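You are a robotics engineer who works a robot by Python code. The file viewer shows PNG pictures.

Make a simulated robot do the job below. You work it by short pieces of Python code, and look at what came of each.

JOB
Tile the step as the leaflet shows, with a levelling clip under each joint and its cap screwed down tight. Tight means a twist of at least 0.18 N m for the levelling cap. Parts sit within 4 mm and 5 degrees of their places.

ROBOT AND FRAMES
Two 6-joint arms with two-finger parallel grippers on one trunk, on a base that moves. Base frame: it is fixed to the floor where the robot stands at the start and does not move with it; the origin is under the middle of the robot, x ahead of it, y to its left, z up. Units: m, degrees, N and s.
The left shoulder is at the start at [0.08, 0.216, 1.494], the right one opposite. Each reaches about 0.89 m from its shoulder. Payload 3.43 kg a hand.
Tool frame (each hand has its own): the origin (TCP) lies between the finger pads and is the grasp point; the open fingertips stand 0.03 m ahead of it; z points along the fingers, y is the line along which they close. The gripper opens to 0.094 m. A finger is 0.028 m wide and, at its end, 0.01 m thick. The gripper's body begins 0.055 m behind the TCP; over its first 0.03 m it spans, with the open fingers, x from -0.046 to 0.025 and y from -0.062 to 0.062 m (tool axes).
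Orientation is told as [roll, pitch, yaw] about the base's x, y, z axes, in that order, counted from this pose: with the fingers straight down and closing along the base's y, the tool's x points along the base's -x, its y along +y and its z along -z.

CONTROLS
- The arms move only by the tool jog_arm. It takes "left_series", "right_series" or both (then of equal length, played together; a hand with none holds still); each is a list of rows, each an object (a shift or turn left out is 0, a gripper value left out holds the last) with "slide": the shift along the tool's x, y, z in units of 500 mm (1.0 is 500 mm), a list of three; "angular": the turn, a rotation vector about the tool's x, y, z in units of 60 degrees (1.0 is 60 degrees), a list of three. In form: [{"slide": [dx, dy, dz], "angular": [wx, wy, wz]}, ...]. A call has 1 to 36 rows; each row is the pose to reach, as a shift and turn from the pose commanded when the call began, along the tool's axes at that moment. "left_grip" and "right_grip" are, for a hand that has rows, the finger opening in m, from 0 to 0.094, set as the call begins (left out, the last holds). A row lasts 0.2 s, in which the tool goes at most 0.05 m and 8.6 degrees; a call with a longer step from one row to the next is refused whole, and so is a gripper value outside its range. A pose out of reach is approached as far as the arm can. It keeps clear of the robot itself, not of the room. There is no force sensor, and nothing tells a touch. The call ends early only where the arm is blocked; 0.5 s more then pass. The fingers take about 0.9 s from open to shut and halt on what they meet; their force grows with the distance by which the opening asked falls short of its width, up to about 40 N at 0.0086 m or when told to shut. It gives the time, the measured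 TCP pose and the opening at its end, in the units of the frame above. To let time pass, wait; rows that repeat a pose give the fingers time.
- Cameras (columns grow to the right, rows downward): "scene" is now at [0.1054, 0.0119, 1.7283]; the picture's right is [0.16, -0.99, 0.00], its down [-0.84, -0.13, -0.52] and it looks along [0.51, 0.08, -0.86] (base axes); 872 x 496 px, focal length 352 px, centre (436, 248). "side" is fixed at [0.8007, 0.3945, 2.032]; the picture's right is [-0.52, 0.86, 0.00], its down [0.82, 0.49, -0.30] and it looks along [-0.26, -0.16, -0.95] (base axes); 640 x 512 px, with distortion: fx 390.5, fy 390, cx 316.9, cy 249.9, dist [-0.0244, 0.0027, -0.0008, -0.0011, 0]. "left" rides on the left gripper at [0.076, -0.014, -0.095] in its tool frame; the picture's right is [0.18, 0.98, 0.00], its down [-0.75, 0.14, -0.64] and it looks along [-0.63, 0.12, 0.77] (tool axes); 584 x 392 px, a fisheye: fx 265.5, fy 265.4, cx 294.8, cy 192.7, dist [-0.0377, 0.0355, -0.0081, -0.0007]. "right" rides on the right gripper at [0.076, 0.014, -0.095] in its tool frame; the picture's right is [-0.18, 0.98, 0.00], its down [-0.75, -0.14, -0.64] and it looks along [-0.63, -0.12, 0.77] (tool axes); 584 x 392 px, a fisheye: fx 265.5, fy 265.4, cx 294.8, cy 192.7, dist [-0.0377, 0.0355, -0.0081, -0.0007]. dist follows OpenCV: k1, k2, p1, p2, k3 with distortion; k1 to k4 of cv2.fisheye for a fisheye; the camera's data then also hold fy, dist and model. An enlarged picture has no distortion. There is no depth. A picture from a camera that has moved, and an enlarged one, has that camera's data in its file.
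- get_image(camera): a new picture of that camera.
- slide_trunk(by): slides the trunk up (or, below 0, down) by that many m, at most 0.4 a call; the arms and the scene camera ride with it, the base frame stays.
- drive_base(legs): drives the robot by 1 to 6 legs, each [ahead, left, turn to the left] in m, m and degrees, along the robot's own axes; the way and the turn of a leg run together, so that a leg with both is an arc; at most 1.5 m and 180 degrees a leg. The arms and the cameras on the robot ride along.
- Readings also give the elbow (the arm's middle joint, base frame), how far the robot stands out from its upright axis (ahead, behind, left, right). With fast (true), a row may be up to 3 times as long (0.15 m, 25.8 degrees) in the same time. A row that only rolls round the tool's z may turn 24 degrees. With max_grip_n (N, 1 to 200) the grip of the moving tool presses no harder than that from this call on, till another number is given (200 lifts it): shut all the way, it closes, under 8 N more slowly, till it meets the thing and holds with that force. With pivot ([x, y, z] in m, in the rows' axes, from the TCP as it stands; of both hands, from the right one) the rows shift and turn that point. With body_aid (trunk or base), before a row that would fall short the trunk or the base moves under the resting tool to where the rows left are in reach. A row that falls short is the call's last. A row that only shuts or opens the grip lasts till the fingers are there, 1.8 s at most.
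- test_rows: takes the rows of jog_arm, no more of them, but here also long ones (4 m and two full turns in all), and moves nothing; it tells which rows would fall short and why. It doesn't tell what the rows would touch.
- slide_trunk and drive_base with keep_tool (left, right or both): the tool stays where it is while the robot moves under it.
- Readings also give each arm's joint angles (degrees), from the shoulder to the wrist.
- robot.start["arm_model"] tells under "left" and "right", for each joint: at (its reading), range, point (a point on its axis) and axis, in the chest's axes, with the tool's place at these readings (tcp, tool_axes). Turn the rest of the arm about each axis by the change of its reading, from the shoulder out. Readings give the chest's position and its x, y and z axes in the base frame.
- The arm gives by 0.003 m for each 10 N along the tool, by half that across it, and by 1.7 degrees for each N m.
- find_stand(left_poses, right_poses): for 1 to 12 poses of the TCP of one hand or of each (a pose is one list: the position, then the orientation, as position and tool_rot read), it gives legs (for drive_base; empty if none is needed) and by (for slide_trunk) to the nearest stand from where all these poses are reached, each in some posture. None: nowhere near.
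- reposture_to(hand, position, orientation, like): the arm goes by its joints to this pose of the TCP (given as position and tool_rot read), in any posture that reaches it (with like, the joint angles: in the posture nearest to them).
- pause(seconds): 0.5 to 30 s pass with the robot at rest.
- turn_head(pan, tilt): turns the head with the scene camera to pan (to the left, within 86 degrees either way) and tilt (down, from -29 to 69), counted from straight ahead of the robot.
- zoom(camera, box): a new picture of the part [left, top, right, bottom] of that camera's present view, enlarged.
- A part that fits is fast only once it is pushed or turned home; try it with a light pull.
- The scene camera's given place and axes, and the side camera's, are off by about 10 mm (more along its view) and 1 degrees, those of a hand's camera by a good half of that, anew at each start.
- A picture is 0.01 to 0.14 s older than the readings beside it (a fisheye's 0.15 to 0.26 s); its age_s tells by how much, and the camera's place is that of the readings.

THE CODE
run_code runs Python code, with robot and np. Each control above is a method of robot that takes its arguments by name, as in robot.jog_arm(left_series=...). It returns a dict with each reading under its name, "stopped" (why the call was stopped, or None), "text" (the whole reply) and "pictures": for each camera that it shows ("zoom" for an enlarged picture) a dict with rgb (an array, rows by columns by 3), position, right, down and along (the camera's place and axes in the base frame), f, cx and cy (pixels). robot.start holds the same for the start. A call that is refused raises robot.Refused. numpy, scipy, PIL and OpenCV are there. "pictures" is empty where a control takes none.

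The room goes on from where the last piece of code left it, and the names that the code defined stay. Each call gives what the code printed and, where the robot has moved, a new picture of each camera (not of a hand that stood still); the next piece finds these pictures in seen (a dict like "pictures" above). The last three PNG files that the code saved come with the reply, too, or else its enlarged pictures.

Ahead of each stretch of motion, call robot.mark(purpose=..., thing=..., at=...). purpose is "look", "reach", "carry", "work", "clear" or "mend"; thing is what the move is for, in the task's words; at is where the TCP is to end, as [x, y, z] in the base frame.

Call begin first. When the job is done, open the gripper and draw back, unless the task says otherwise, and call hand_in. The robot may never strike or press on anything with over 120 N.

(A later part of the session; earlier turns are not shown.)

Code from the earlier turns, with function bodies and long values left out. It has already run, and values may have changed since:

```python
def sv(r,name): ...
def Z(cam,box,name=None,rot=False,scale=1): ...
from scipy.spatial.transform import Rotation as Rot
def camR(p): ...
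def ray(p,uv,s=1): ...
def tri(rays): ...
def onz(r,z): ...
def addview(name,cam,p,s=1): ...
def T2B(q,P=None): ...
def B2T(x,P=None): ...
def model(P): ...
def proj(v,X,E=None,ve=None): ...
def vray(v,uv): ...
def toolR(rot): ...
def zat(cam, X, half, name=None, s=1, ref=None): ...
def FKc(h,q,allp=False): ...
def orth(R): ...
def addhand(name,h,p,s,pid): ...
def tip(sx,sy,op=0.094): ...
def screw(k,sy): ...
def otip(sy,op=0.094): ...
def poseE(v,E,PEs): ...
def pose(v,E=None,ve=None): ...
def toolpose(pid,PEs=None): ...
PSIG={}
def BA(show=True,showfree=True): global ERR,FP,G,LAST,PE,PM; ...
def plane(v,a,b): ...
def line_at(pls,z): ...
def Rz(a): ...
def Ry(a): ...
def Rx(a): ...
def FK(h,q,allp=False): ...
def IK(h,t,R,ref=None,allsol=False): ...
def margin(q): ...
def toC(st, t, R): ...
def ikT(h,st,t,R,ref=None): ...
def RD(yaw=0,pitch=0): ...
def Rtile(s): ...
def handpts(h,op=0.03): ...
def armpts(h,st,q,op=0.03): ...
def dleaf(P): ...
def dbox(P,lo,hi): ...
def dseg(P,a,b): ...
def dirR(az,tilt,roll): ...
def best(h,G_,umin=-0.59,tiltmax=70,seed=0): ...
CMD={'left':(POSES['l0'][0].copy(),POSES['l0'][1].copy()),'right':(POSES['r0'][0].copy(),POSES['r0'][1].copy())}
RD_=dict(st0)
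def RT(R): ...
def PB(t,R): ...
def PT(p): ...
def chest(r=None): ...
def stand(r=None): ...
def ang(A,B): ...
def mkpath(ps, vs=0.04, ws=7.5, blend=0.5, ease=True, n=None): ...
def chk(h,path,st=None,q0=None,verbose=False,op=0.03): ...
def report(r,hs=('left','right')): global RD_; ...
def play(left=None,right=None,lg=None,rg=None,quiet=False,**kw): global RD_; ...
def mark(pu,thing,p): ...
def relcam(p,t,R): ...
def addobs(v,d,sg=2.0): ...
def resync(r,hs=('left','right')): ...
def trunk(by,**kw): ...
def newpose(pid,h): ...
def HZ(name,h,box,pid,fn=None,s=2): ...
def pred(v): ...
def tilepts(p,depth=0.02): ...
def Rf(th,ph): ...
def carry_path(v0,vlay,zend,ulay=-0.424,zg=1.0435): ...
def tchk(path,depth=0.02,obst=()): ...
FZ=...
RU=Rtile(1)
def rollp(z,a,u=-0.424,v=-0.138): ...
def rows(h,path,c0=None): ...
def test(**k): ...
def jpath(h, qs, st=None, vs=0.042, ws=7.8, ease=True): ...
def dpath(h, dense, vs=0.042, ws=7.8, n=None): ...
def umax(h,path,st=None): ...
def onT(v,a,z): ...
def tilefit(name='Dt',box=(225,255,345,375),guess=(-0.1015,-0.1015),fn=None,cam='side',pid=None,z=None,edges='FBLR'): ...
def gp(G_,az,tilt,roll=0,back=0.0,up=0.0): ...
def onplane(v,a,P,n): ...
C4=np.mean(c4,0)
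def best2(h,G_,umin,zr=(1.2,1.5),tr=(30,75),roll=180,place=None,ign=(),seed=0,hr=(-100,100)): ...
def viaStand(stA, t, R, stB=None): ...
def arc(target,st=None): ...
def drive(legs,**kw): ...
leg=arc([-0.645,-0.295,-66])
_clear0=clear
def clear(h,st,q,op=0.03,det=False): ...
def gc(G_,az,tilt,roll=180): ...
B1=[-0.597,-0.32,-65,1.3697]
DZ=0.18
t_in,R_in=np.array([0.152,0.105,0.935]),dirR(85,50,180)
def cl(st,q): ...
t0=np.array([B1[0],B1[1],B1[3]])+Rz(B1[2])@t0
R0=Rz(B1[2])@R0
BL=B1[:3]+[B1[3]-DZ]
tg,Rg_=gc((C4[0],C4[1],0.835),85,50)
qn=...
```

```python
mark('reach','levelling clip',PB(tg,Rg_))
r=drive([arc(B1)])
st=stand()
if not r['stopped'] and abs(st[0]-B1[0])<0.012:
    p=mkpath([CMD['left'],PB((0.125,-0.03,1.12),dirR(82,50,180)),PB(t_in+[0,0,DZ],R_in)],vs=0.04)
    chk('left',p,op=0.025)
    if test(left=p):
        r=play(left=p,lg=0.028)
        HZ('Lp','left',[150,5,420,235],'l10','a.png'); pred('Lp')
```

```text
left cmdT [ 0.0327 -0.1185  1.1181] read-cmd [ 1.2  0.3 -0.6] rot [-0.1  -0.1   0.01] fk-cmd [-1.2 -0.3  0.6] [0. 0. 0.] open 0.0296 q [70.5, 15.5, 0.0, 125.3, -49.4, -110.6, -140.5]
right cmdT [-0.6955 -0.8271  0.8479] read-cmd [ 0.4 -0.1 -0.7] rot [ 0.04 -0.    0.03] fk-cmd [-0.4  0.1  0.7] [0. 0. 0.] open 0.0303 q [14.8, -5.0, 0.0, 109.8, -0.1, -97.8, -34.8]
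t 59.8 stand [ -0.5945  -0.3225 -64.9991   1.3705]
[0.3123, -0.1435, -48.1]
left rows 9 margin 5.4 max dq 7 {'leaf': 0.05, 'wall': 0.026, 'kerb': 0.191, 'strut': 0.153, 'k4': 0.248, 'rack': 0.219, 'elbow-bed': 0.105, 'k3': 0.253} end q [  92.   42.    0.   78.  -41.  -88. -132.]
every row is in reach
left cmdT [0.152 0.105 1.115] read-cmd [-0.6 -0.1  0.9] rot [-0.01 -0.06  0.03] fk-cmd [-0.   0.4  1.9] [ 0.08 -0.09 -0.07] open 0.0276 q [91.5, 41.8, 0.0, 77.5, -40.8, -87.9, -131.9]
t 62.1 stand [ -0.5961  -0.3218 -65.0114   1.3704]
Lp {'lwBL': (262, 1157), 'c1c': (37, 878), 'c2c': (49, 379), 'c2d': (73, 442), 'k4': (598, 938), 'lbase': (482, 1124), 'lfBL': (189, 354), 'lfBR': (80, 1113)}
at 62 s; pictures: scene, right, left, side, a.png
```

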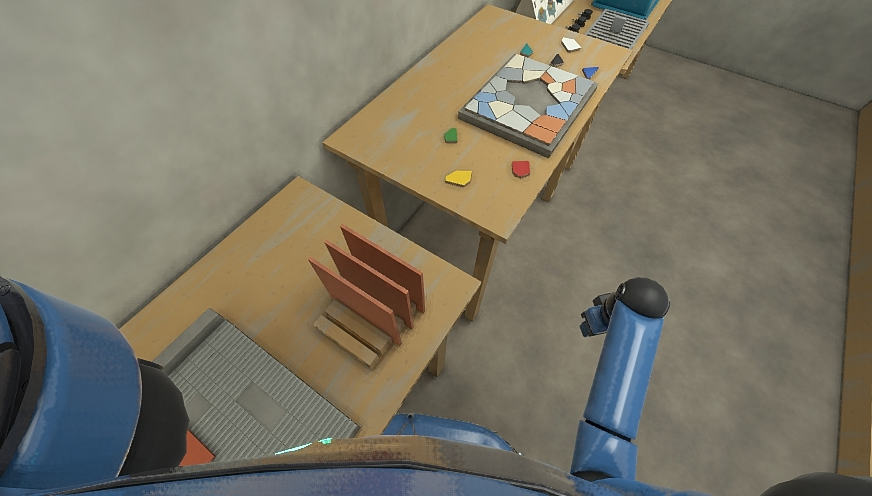

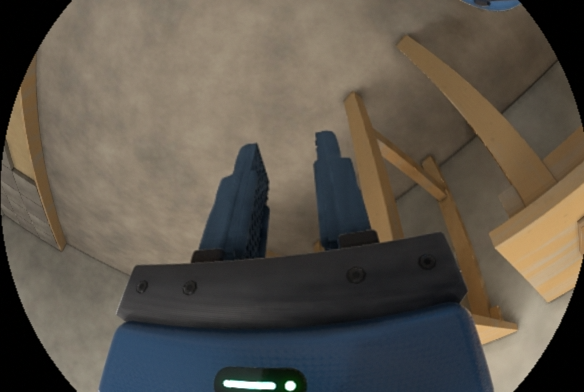

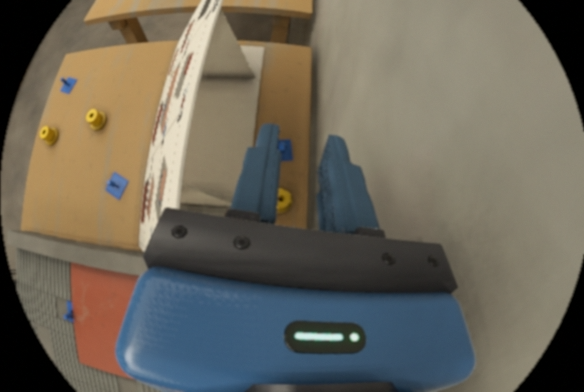

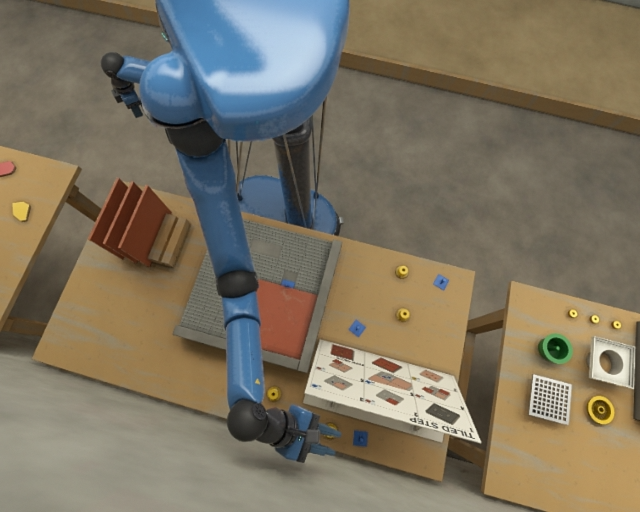

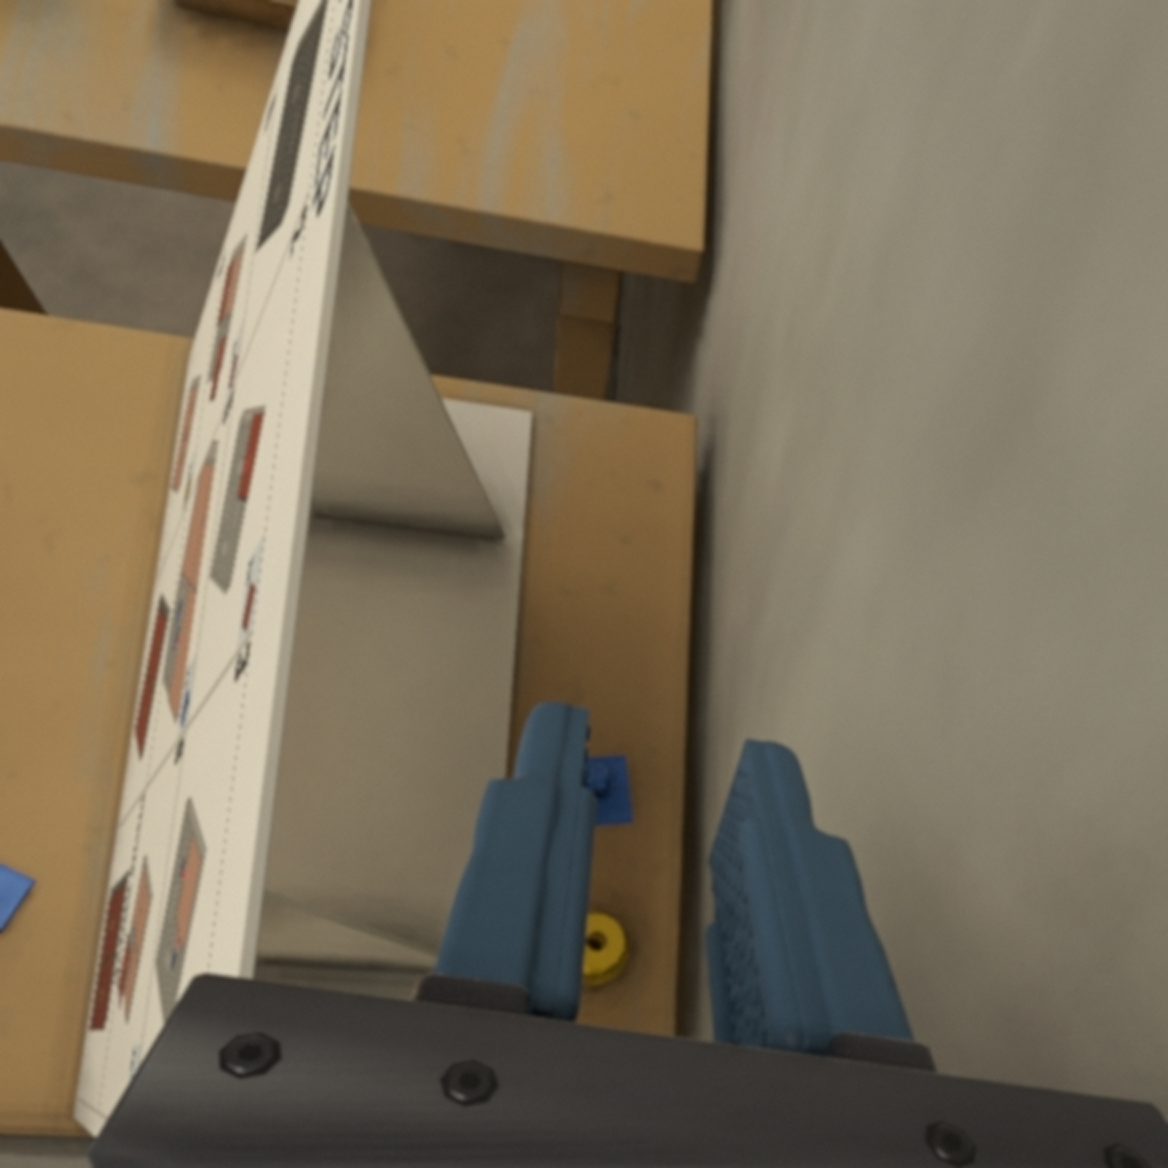

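```python
r=trunk(-DZ)
def fkpose(h,r=None):
    r=r or RD_; c,C=chest(r); f=FK(h,r[h+'_joint angles']); return (c+C@f[0],C@f[1])
def blend(h):
    f=fkpose(h); CMD[h]=((CMD[h][0]+f[0]+np.array(RD_[h+'_position']))/3,Rot.from_matrix([CMD[h][1],f[1]]).mean().as_matrix())
if not r['stopped']:
    blend('left')
    pre=PB(tg-Rg_[:,2]*0.035+[0,0,0.005],Rg_)
    p=mkpath([CMD['left'],pre],vs=0.022); chk('left',p+[PB(tg,Rg_)],op=0.028)
    if test(left=p+[PB(tg,Rg_)]):
        r=play(left=p)
        HZ('Lq','left',[205,50,395,240],'l11','a.png'); pred('Lq')
        FZ('Dt','side',[265,375,385,470],'b.png')
```

```text
left cmdT [0.152  0.105  0.9371] read-cmd [-1.3  0.  -0.5] rot [-0.01 -0.13 -0.04] fk-cmd [-1.3  0.1  0.7] [ 0.13 -0.26 -0.05] open 0.0276 q [91.5, 41.6, 0.0, 77.6, -40.8, -87.7, -131.7]
right cmdT [-0.6955 -0.8271  0.67  ] read-cmd [-1.5  0.9 -1.7] rot [ 0.04 -0.14  0.04] fk-cmd [-3.   0.1 -1.1] [-0.02 -0.06 -0.01] open 0.0303 q [14.9, -5.0, 0.0, 109.5, -0.1, -97.5, -34.9]
t 64.8 stand [ -0.5972  -0.322  -65.0072   1.1925]
left rows 8 margin 7.4 max dq 14 {'leaf': 0.015, 'wall': 0.015, 'kerb': 0.054, 'strut': 0.035, 'k4': 0.011, 'rack': 0.257, 'elbow-bed': 0.018, 'k3': 0.112} end q [ 100.   53.    0.   40.  -42.  -63. -120.]
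every row is in reach
left cmdT [0.1615 0.1844 0.8754] read-cmd [ 0.8 -0.5 -2.6] rot [-0.01 -0.06  0.03] fk-cmd [-1.1 -1.  -2.7] [ 0.01 -0.01 -0.04] open 0.0276 q [97.7, 47.7, 0.0, 54.0, -39.9, -70.8, -124.9]
t 66.6 stand [ -0.597   -0.3222 -65.0072   1.1924]
Lq {}
at 67 s; pictures: scene, right, left, side, a.png, b.png
```

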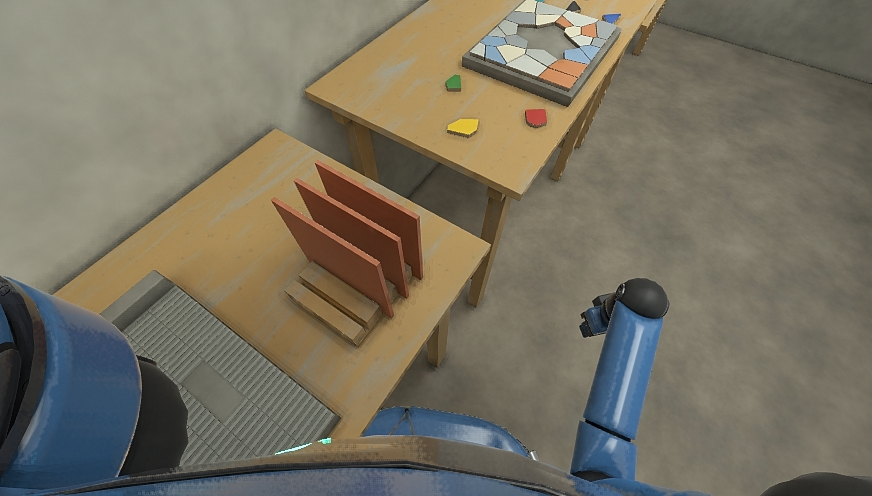

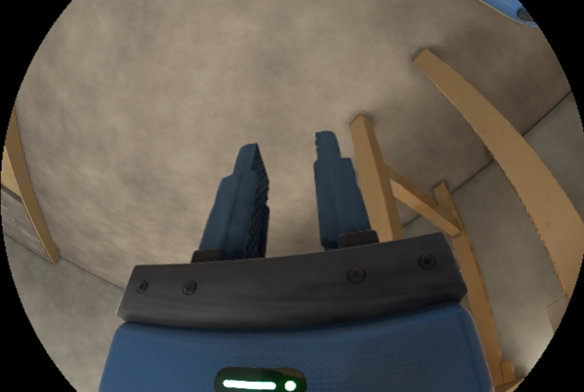

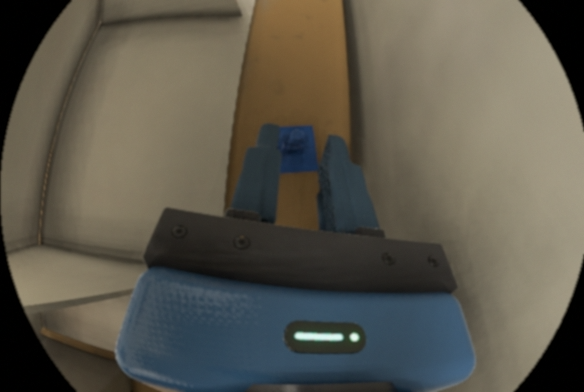

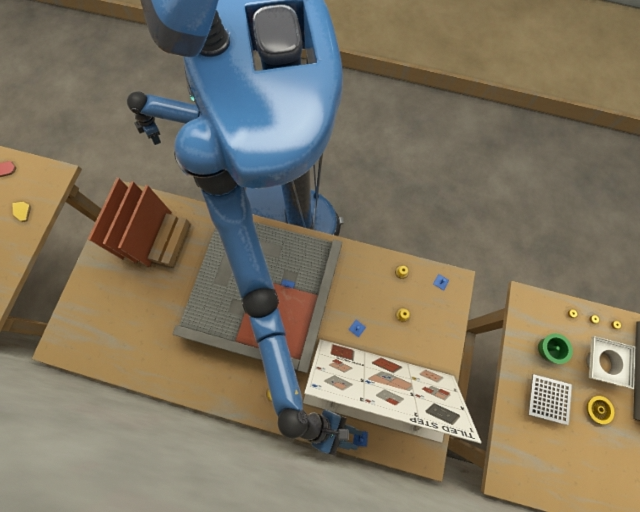

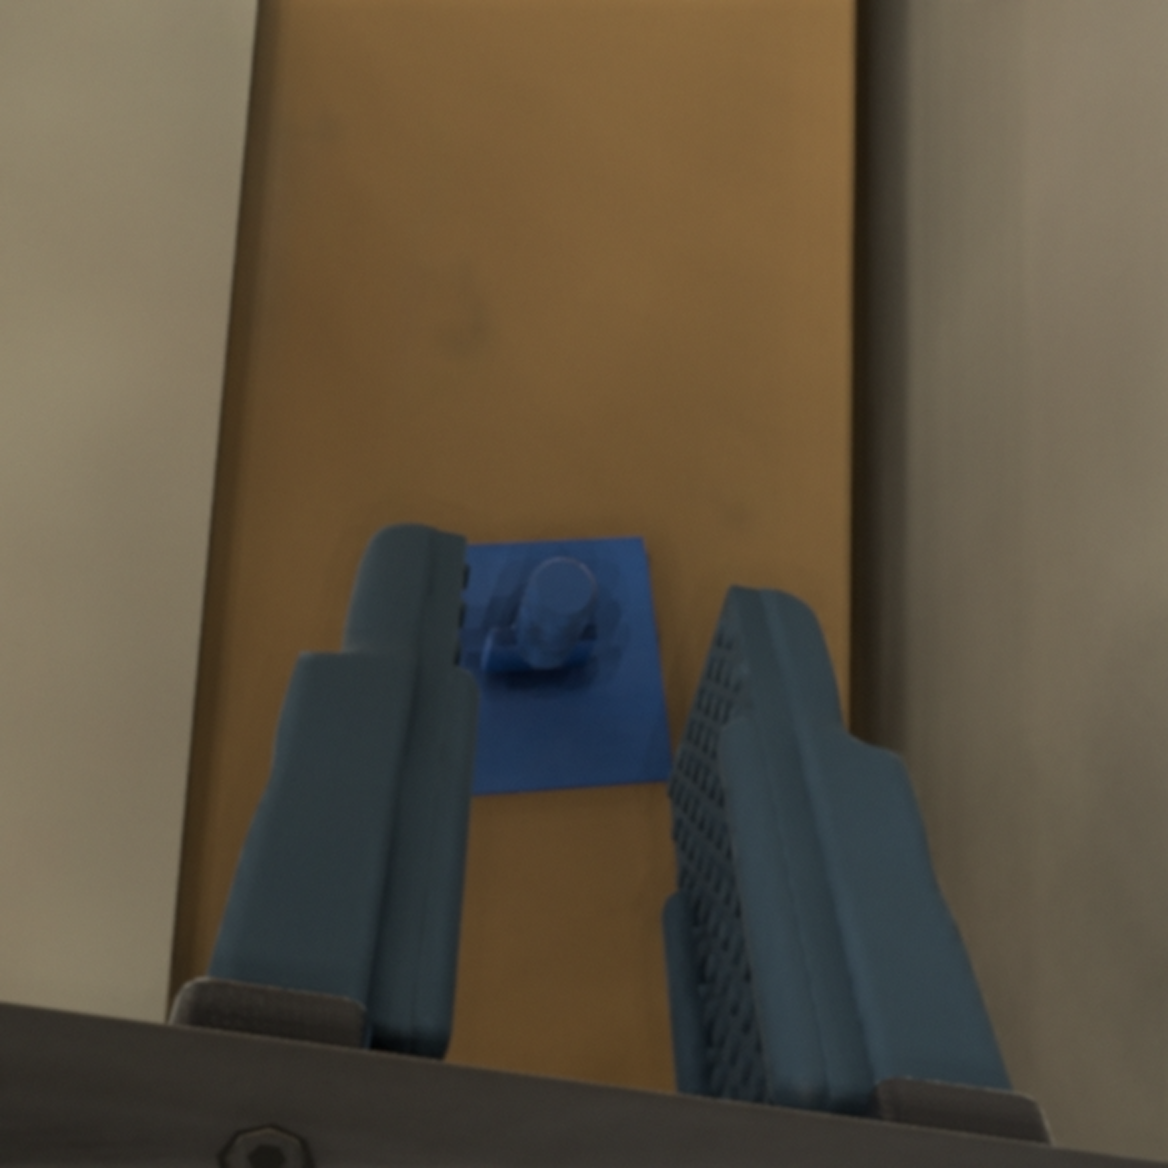

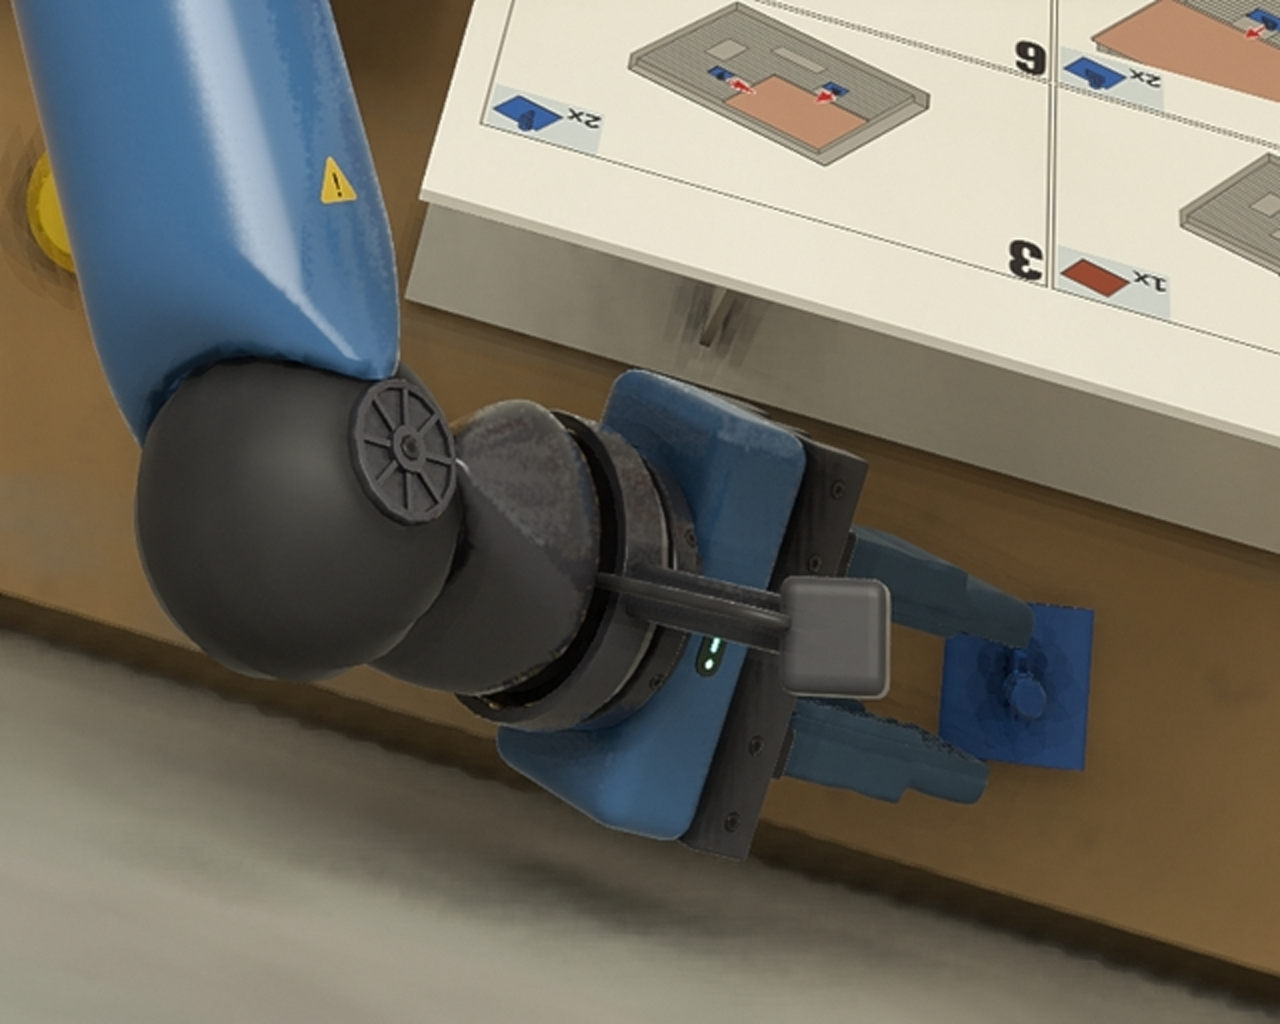

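```python
a,b,c=[onT('Lq',x,0.8015) for x in((642,538),(670,781),(475,795))]; print(a,b,np.linalg.norm(a-b),np.degrees(np.arctan2(*(a-b)[1::-1])))
e=(a-b)/np.linalg.norm(a-b); ctr=(a+b)/2+np.array([-e[1],e[0],0])*0.0198; print(ctr,onT('Lq',(565,585),0.833),PT(toolpose('l11'))[0])
addobs('D5',{'c4c':(1019,744),'c4d':(749,712),'s4':(915,613)},3); addobs('Lq',{'c4c':(642,538),'c4d':(670,781),'s4':(565,585)},3); addobs('Lp',{'c4c':(626,756),'c4d':(632,822),'k4':(597,941),'c1c':(35,880)})
addobs('Lo',{'c1a':(347,603),'c1b':(371,543),'c1c':(440,566),'c1d':(416,627),'k2':(203,330),'k4':(929,540),'lbase':(853,725),'lwBL':(729,703),'lwBR':(737,757),'lfTR':(965,362),'pL_FL':(154,993),'pL_FR':(158,1087),'s1':(376,553),'lfBL':(456,100)})
for p in('l9','l10','l11'): PSIG[p]=(0.0012,0.15)
BA(showfree=False)
for k in('c4c','c4d','s4','k4'): print(k,B2T(FP[k]))
```

```text
[0.1821 0.247  0.8015] [0.1879 0.2077 0.8015] 0.03972693164336167 98.32008713742158
[0.1654 0.2245 0.8015] [0.1657 0.2251 0.833 ] [0.1622 0.184  0.8728]
rms 0.5887831933289739 bad [(('Rg', 'seam4'), 3.2)]
ox=0.7918(0.7) oy=0.3370(0.6) yaw=16.7613(60.9) zb=0.8440(0.7) zt=0.7996(0.8) zw=0.8727(0.8) W=0.0283(0.5) Lu=0.3825(0.6) Lv=0.3827(0.6) v1=-0.0798(0.4) v2=-0.1230(0.4) v3=-0.1533(0.4) v4=-0.2527(0.5) v5=-0.2828(0.5) v6=-0.3264(0.6) u1=-0.0810(0.8) u2=-0.1229(0.7) u3=-0.1543(0.6) u4=-0.2535(0.6) u5=-0.2842(0.6) u6=-0.3273(0.6)
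fw=0.0138 fz=0.0297 fy=0.0010 sa=0.0217 sb=0.0396 sx=0.0243 sz=-0.0644 oy=0.0085 oz=0.0294
scene [0.4604 1.9143 3.7782] [0.147  0.404  0.1156]
side [ -1.5406 -10.5168  -5.5444] [-0.3609  0.0147 -0.8166]
left [ -3.0418   3.9752 -14.2703] [-0.4982  0.0558 -0.6742]
right [ 3.1202 -0.8672 -3.6338] [ 0.2705 -0.2858  0.2525]
l0 [ 0.3 -0.1  0.1] [ 0.05 -0.02 -0.01]
l1 [0.1 1.  0.4] [ 0.06 -0.13 -0.  ]
l10 [0.1 0.7 0.1] [ 0.07 -0.02  0.02]
l11 [-0.8  1.   0.4] [ 0.02 -0.01  0.01]
l2 [-0.7 -0.2 -0.1] [-0.05 -0.02  0.05]
l4 [ 0.7 -0.3  0.2] [ 0.   -0.02 -0.02]
l9 [-0.3 -1.4  0.7] [-0.1   0.04  0.01]
r0 [-0.2 -0.9  0.2] [-0.08  0.1  -0.03]
r1 [ 0.1  0.9 -1.1] [0.34 0.04 0.04]
r2 [-0.   0.3 -0.2] [-0.04 -0.06 -0.07]
r4 [0.2 0.1 0. ] [ 0.01  0.02 -0.05]
r5 [-0.  -0.6 -0.6] [-0.03  0.02  0.03]
s0 [-0.   0.1 -0.1] [-0.01  0.01 -0.01]
s1 [ 0.  -0.1  0. ] [ 0.   -0.01 -0.  ]
c4c [0.1816 0.249  0.8014]
c4d [0.1876 0.2096 0.8014]
s4 [0.1643 0.225  0.8375]
k4 [0.1679 0.1357 0.8331]
at 67 s; pictures: none, as the robot has not moved
```

```python
g=PB((0.1635,0.2100,0.8513),Rg_)
mark('reach','levelling clip',g)
play(left=mkpath([CMD['left'],g],vs=0.012))
r=play(left=[g],lg=0.0,max_grip_n=15)
HZ('Lr','left',[205,50,395,240],'l12','a.png')
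FZ('Dt','side',[290,385,385,461],'b.png')
```

```text
left cmdT [0.1635 0.21   0.8513] read-cmd [ 0.3  0.4 -1.6] rot [-0.01 -0.06  0.06] fk-cmd [-1.   0.5 -0.5] [ 0.1  -0.05  0.07] open 0.0276 q [99.6, 52.1, 0.0, 41.5, -41.4, -63.4, -120.6]
t 67.9 stand [ -0.5968  -0.322  -64.9797   1.1924]
left cmdT [0.1635 0.21   0.8513] read-cmd [ 0.3 -0.1 -1.4] rot [-0.01 -0.06 -0.14] fk-cmd [-1.1  0.3 -0.3] [ 0.11 -0.06  0.07] open 0.008 q [99.6, 52.1, 0.0, 41.5, -41.4, -63.4, -120.6]
t 69.7 stand [ -0.597   -0.3223 -64.9797   1.1924]
at 70 s; pictures: scene, left, side, a.png, b.png
```

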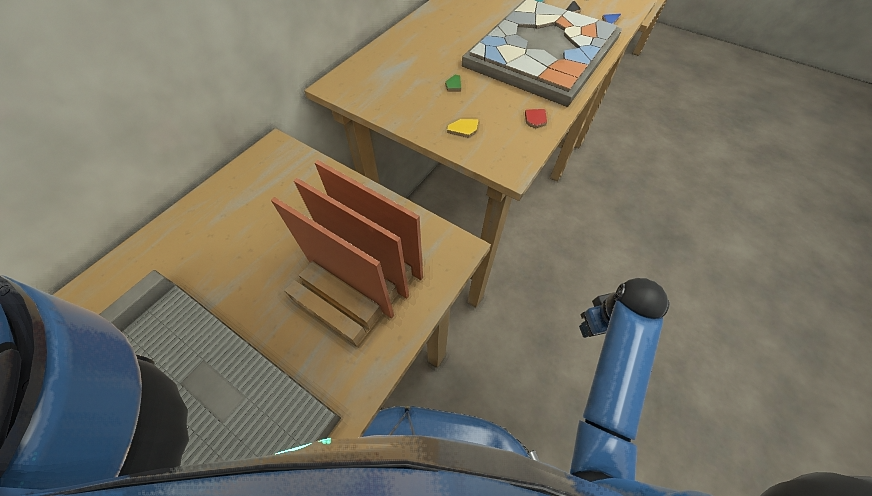

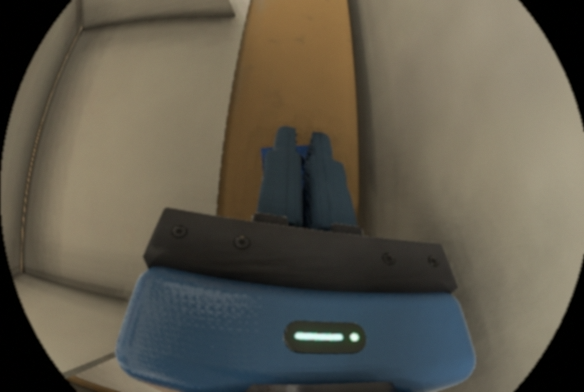

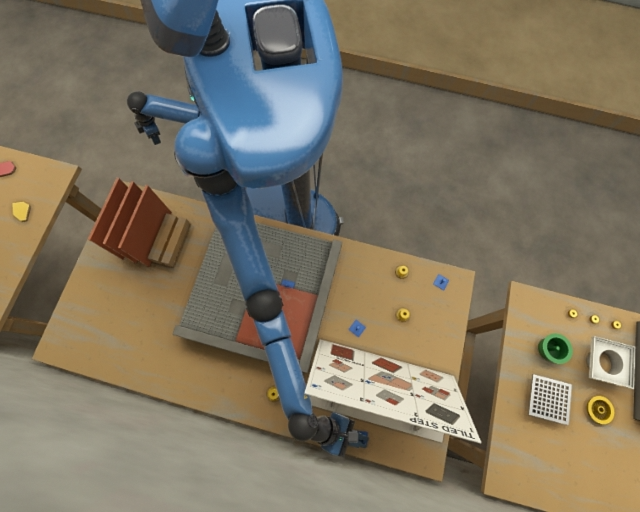

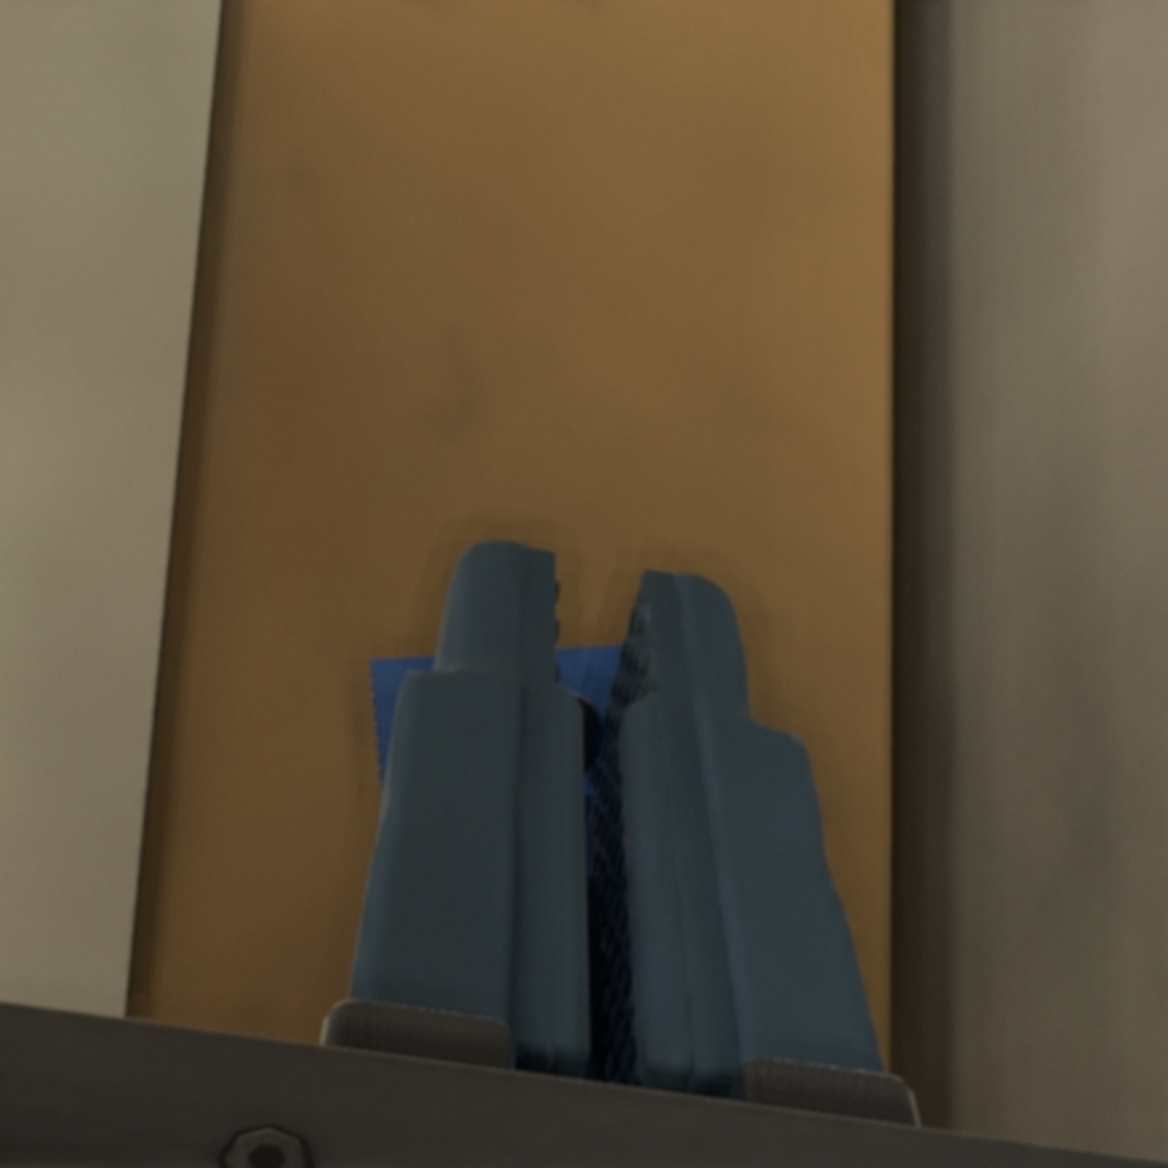

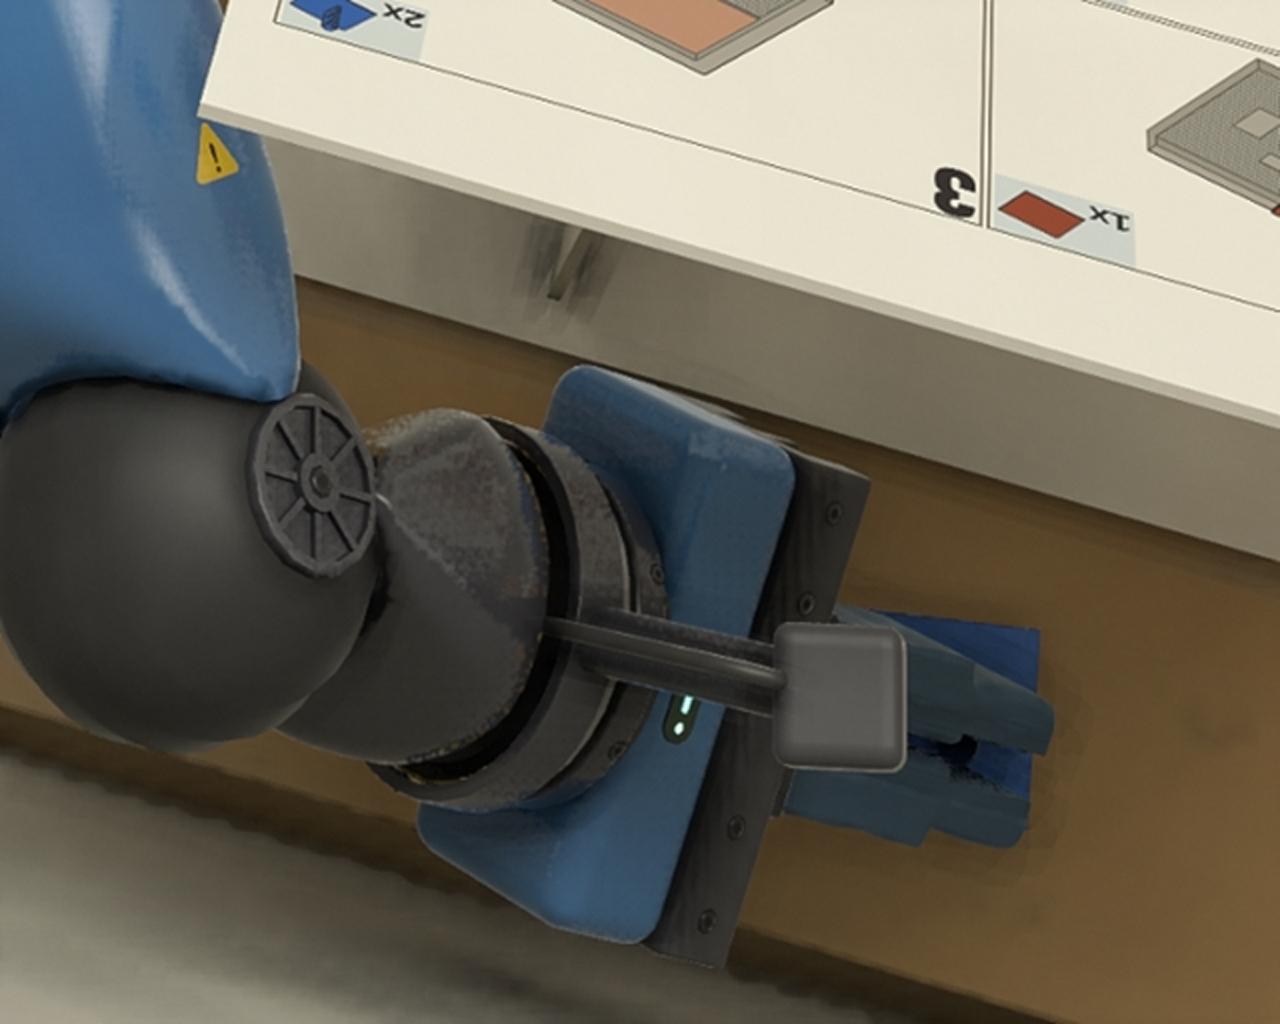

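```python
footT=Rg_.T@(np.array([0.1652,0.2253,0.7998])-np.array([0.1635,0.2100,0.8503]))
def cp(F,az,tilt=50,roll=180,off=None):
    R=dirR(az,tilt,roll); return PB(np.array(F)-R@(footT if off is None else off),R)
AZP=85-8.8
g0=np.array([0.1635,0.21,0.8513])
p=mkpath([CMD['left'],PB(g0+[-0.002,-0.022,0.028],Rg_),PB(g0+[-0.005,-0.05,0.057],Rg_),PB(t_in,Rg_)],vs=[0.016,0.025,0.03])
chk('left',p,op=0.01)
st=stand()
for zc in(1.37,1.40):
    print(zc,ikT('left',st[:3]+[zc],*PT(cp((-0.1015,-0.228,0.85),AZP)),np.array(RD_['left_joint angles'])),ikT('left',st[:3]+[zc],*PT(cp((-0.1015,-0.2,0.90),AZP)),np.array(RD_['left_joint angles'])))
mark('carry','levelling clip',cp((-0.1015,-0.203,0.842),AZP))
if test(left=p):
    r=play(left=p)
    if not r['stopped']: r=trunk(0.19)
```

```text
left rows 8 margin 7.7 max dq 6 {'leaf': 0.016, 'wall': 0.015, 'kerb': 0.055, 'strut': 0.036, 'k4': 0.019, 'rack': 0.256, 'elbow-bed': 0.017, 'k3': 0.114} end q [  91.   42.    0.   77.  -41.  -88. -131.]
1.37 [  42.7054  -17.9       0.      117.8019  -50.9889 -102.8114  -92.2578] [  49.0635  -18.293     0.      127.1516  -51.9514 -103.5646 -103.3919]
1.4 [ 42.7054 -17.9486   0.     112.4602 -50.1714 -99.3869 -88.0149] [  49.0635  -19.1255    0.      122.3182  -51.0244 -100.0347  -98.8634]
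every row is in reach
left cmdT [0.152 0.105 0.935] read-cmd [-0.1 -0.1 -2.9] rot [-0.01 -0.06 -0.14] fk-cmd [-0.9 -0.5 -2.3] [ 0.06 -0.05  0.01] open 0.008 q [91.4, 41.4, 0.0, 77.1, -40.9, -87.4, -131.3]
t 71.9 stand [ -0.5969  -0.3221 -64.9797   1.1924]
left cmdT [0.152  0.105  1.1229] read-cmd [ 0.9 -0.3 -2.9] rot [ 0.   -0.   -0.06] fk-cmd [-0.7  1.4 -0.3] [ 0.09 -0.05  0.1 ] open 0.008 q [91.5, 41.5, 0.0, 77.3, -40.9, -87.6, -131.5]
right cmdT [-0.6951 -0.8272  0.8579] read-cmd [-1.5  1.1  0.3] rot [ 0.04 -0.14  0.04] fk-cmd [-1.9  0.8  1. ] [-0.01 -0.04 -0.01] open 0.0303 q [14.9, -4.9, 0.0, 109.8, -0.1, -97.9, -34.9]
t 74.8 stand [ -0.5958  -0.3211 -64.9797   1.3803]
at 75 s; pictures: scene, right, left, side
```

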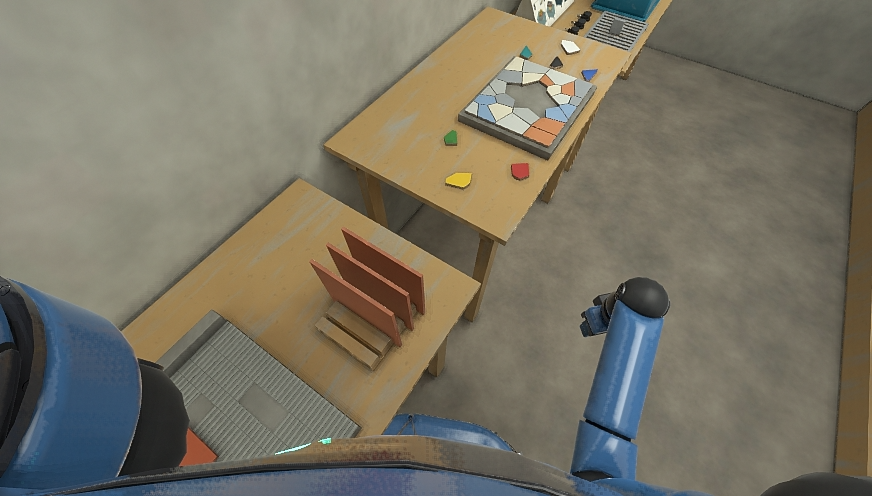

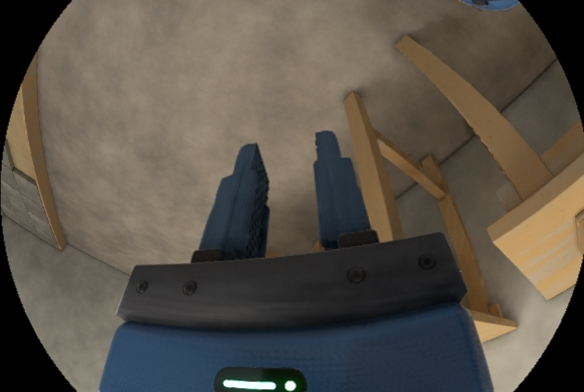

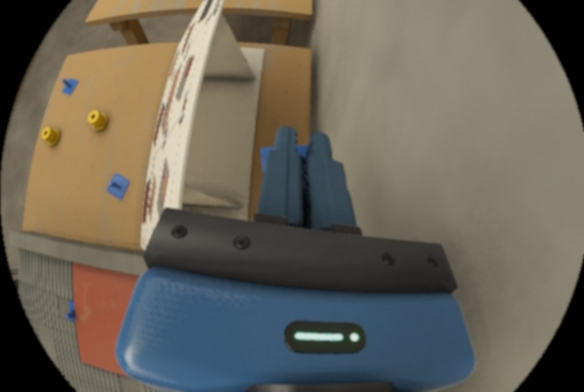

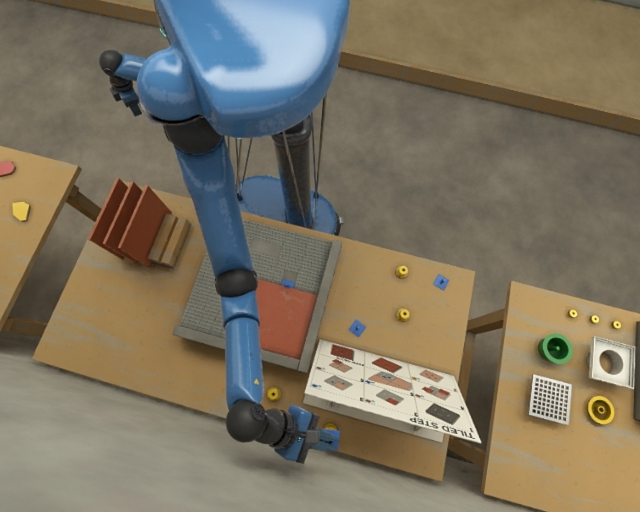

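```python
blend('left')
hov=cp((-0.1015,-0.2285,0.8505),AZP)
p=mkpath([CMD['left'],cp((0.125,-0.03,1.04),84),cp((-0.04,-0.18,0.93),79),cp((-0.098,-0.226,0.88),AZP),hov],vs=[0.042,0.042,0.035,0.014])
chk('left',p,op=0.01)
if test(left=p+[cp((-0.1015,-0.2285,0.841),AZP),cp((-0.1015,-0.203,0.841),AZP)]):
    r=play(left=p)
    HZ('Ls','left',[205,70,395,260],'l13','a.png')
    FZ('Dt','side',[215,280,285,336],'b.png')
```

```text
left rows 16 margin 10.5 max dq 6 {'leaf': 0.049, 'wall': 0.029, 'kerb': 0.08, 'strut': 0.158, 'k4': 0.252, 'rack': 0.123, 'elbow-bed': 0.077, 'k3': 0.186} end q [  42.  -18.    0.  116.  -51. -102.  -91.]
left hand would fall short: row 13, 14, 15, 16, 17, 18 (row 13: the arm would meet the robot's body; short by 0.032 m and 1.0 degrees; the last pose is in reach with the trunk moved by -0.15 m; with body_aid the robot looks for a place from which the rows are in reach)
at 75 s; pictures: scene, side
```

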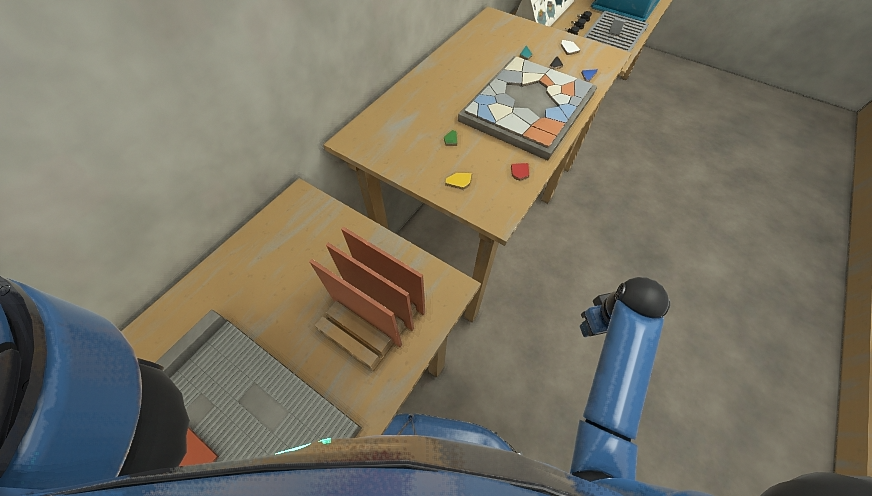

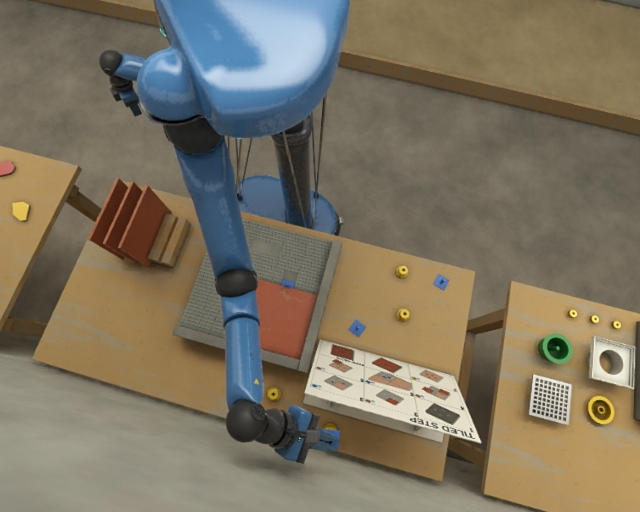

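```python
def test_at(stA,h,poses,q0=None,pre=None):
    # test poses (table frame) as if the robot stood at stA (same trunk height), starting by joints from the present posture
    stA=list(stA[:3])+[stand()[3]]
    qn=np.array(RD_[h+'_joint angles'],float); q1=ikT(h,stA,*poses[0],q0 if q0 is not None else qn)
    if q1 is None: return 'unreachable'
    d=jpath(h,[qn]+(pre or [])+[q1])[::10]
    path=d[1:]+[PB(*viaStand(stA,t,R)) for t,R in poses]
    t=robot.test_rows(**{h+'_series':rows(h,path)})['text']
    return 'ok' if t.startswith('every') else '[n0=%d] '%(len(d)-1)+t[:150]
for I in([-0.68,-0.30,-60],[-0.72,-0.29,-52],[-0.76,-0.29,-45],[-0.80,-0.28,-38],[-0.82,-0.28,-30]):
    ps=[PT(cp(F,AZP)) for F in((-0.1015,-0.2285,0.88),(-0.1015,-0.2285,0.841),(-0.1015,-0.203,0.841))]
    q=ikT('left',I+[1.38],*ps[1],np.array([42,-18,0,116,-51,-102,-91])); print(I,None if q is None else q.round(0),test_at(I,'left',ps))
for A in([-0.87,-0.13,-10],[-0.89,-0.15,-10],[-0.88,-0.18,-5],[-0.90,-0.2,-12],[-0.86,-0.10,-10],[-0.84,-0.06,-15]):
    st=A+[1.38]; print(A)
    for n,h,t,R,ref in [('t2up','right',(-0.2545,-0.56,1.047),RD(),None),('t4','right',(-0.2545,-0.652,0.9935),RD(),None),('layL','right',(-0.421,-0.106,0.848),RU,[-60,0,0,70,70,48,27]),('layR','right',(-0.421,-0.309,0.848),RU,[-30,0,0,70,40,40,60]),('pushL','left',(-0.215,-0.305,0.878),RD(),None),('pushR','right',(-0.215,-0.305,0.878),RD(),None),('pR','left',(-0.236,-0.3045,0.89),RD(-20,16),None),('c1','left',(-0.149,0.142,0.85),RD(0,16),None)]:
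        q=ikT(h,st,t,R,None if ref is None else np.array(ref)); print('   ',n,None if q is None else q.round(0),end='')
    print()
```

```text
[-0.68, -0.3, -60] [  37.   -3.    0.  101.  -51. -102.  -90.] ok
[-0.72, -0.29, -52] [  26.    7.    0.   90.  -50. -104.  -87.] ok
[-0.76, -0.29, -45] [  19.   16.    0.   77.  -50. -102.  -84.] ok
[-0.8, -0.28, -38] [ 11.  28.   0.  59. -49. -98. -79.] ok
[-0.82, -0.28, -30] [  2.  40.   0.  37. -48. -92. -71.] ok
[-0.87, -0.13, -10]
    t2up [  10.   50.    0.   61.   -0. -111.  -20.]    t4 [ 17.  58.   0.  35.  -0. -93. -27.]    layL [-61.   2.   0.  62.  70.  55.  32.]    layR [-23. -15.   0.  79.  28.  29.  65.]    pushL None    pushR None    pR [-27.  42.   0.  47.  -5. -73.  18.]    c1 [ 18.  35.   0.  51.   2. -70.  -8.]
[-0.89, -0.15, -10]
    t2up [   7.   52.    0.   56.   -0. -108.  -17.]    t4 [ 15.  63.   0.  25.  -0. -88. -25.]    layL [-60.   8.   0.  55.  69.  56.  34.]    layR [-27. -12.   0.  76.  35.  30.  59.]    pushL None    pushR None    pR [-25.  43.   0.  44.  -4. -72.  15.]    c1 [ 19.  42.   0.  39.   3. -65. -10.]
[-0.88, -0.18, -5]
    t2up [  11.   45.    0.   70.   -0. -115.  -16.]    t4 [  19.   49.    0.   52.   -0. -101.  -24.]    layL [-62.   8.   0.  54.  73.  61.  32.]    layR [-31. -15.   0.  79.  48.  36.  48.]    pushL None    pushR [-14.  53.   0.  24.  -0. -77.   9.]    pR [-27.  41.   0.  47.  -4. -73.  13.]    c1 [ 16.  46.   0.  31.   4. -61. -12.]
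[-0.9, -0.2, -12]
    t2up [   0.   53.    0.   54.   -0. -107.  -12.]    t4 [  8.  61.   0.  29.  -0. -90. -20.]    layL [-65.  19.   0.  38.  68.  60.  39.]    layR [-38.  -6.   0.  71.  49.  36.  47.]    pushL None    pushR None    pR [-18.  36.   0.  56.  -3. -77.  10.]    c1 [ 26.  48.   0.  28.   5. -60. -16.]
[-0.86, -0.1, -10]
    t2up [  13.   50.    0.   61.   -0. -111.  -23.]    t4 [ 20.  61.   0.  29.  -0. -90. -30.]    layL [-59.  -3.   0.  67.  70.  53.  32.]    layR [-15. -17.   0.  81.  11.  27.  80.]    pushL None    pushR [-12.  49.   0.  32.  -0. -81.   2.]    pR [-30.  45.   0.  41.  -6. -70.  21.]    c1 [ 15.  32.   0.  56.   1. -72.  -5.]
[-0.84, -0.06, -15]
    t2up [  11.   53.    0.   54.   -0. -107.  -26.]    t4 None    layL [-58.  -7.   0.  72.  66.  49.  34.]    layR [ -9. -17.   0.  81. -13.  27. 102.]    pushL None    pushR [-13.  48.   0.  33.  -0. -81.  -2.]    pR [-30.  42.   0.  45.  -7. -73.  26.]    c1 [ 17.  24.   0.  69.   0. -77.  -2.]
at 75 s; pictures: scene, side
```

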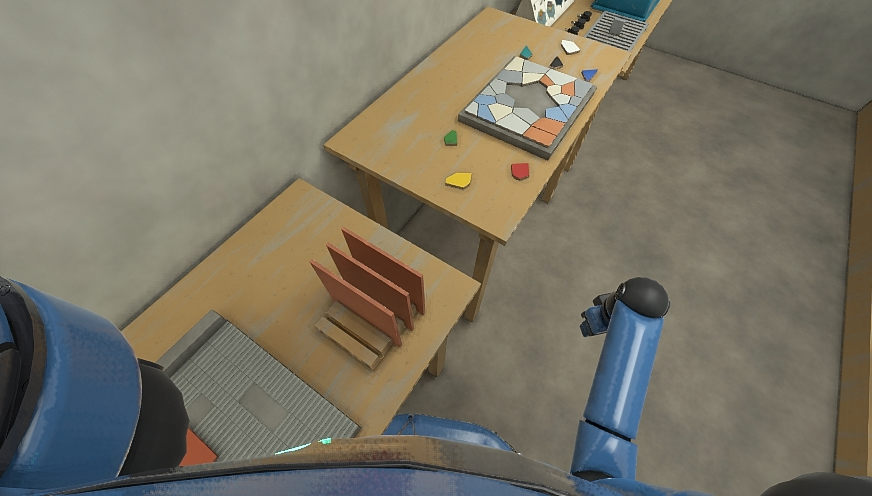

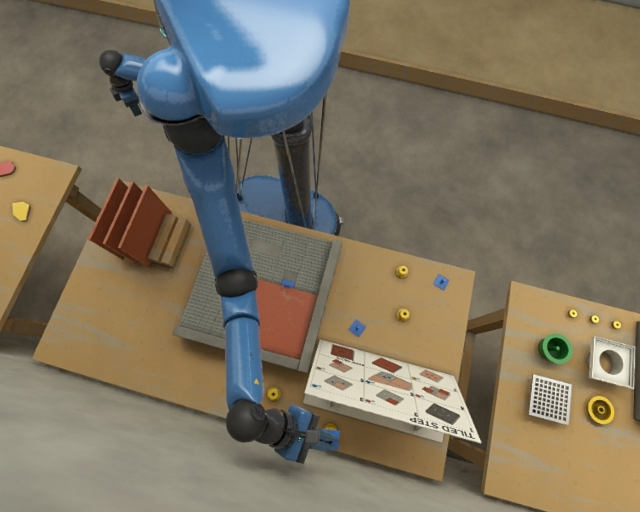

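```python
way=cp((-0.05,-0.185,0.925),78)
p=mkpath([CMD['left'],cp((0.125,-0.03,1.04),84),way],vs=0.042)
if test(left=p):
    r=play(left=p)
    I=[-0.745,-0.27,-46]
    r=drive([arc(I)],keep_tool='left')
    if not r['stopped']:
        p=mkpath([CMD['left'],cp((-0.098,-0.226,0.88),AZP),hov],vs=[0.03,0.014]); chk('left',p,op=0.01)
        if test(left=p+[cp((-0.1015,-0.2285,0.841),AZP),cp((-0.1015,-0.203,0.841),AZP)]):
            r=play(left=p)
            HZ('Ls','left',[205,70,395,260],'l13','a.png')
            FZ('Dt','side',[215,280,285,336],'b.png')
```

```text
every row is in reach
left cmdT [-0.0536 -0.2     0.9755] read-cmd [ 0.6 -1.1  0.3] rot [0.11 0.04 0.32] fk-cmd [ 1.  -1.   2.3] [0.05 0.06 0.35] open 0.008 q [54.4, -8.7, 0.0, 122.2, -52.2, -104.1, -109.1]
t 77.6 stand [ -0.596   -0.3211 -64.9797   1.3803]
left cmdT [-0.0518 -0.2024  0.9768] read-cmd [ 0.1  0.3 -0.4] rot [-0.04 -0.05 -0.05] fk-cmd [-0.1 -0.3  0.4] [0. 0. 0.] open 0.008 q [24.5, 21.5, 0.0, 84.8, -52.1, -107.5, -96.4]
right cmdT [-0.6762 -0.7796  0.8574] read-cmd [ 0.2 -0.2  0.1] rot [-0.19  0.04 -0.03] fk-cmd [-0.2  0.2 -0.1] [0. 0. 0.] open 0.0303 q [14.8, -5.0, 0.0, 109.8, -0.1, -97.9, -34.8]
t 81.5 stand [ -0.7439  -0.27   -46.1231   1.3797]
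[0.1572, -0.1348, -29.2]
left rows 7 margin 7.0 max dq 3 {'leaf': 0.22, 'wall': 0.241, 'kerb': 0.081, 'strut': 0.302, 'k4': 0.384, 'rack': 0.123, 'elbow-bed': 0.089, 'k3': 0.225} end q [  17.   15.    0.   81.  -50. -105.  -84.]
every row is in reach
left cmdT [-0.1055 -0.2434  0.901 ] read-cmd [1.6 1.5 0. ] rot [-0.07  0.15 -0.11] fk-cmd [1.6 0.  0.4] [ 0.02  0.08 -0.09] open 0.008 q [17.0, 14.8, 0.0, 80.8, -50.0, -105.3, -84.5]
t 83.4 stand [ -0.7434  -0.2698 -46.1281   1.3796]
at 83 s; pictures: scene, right, left, side, a.png, b.png
```

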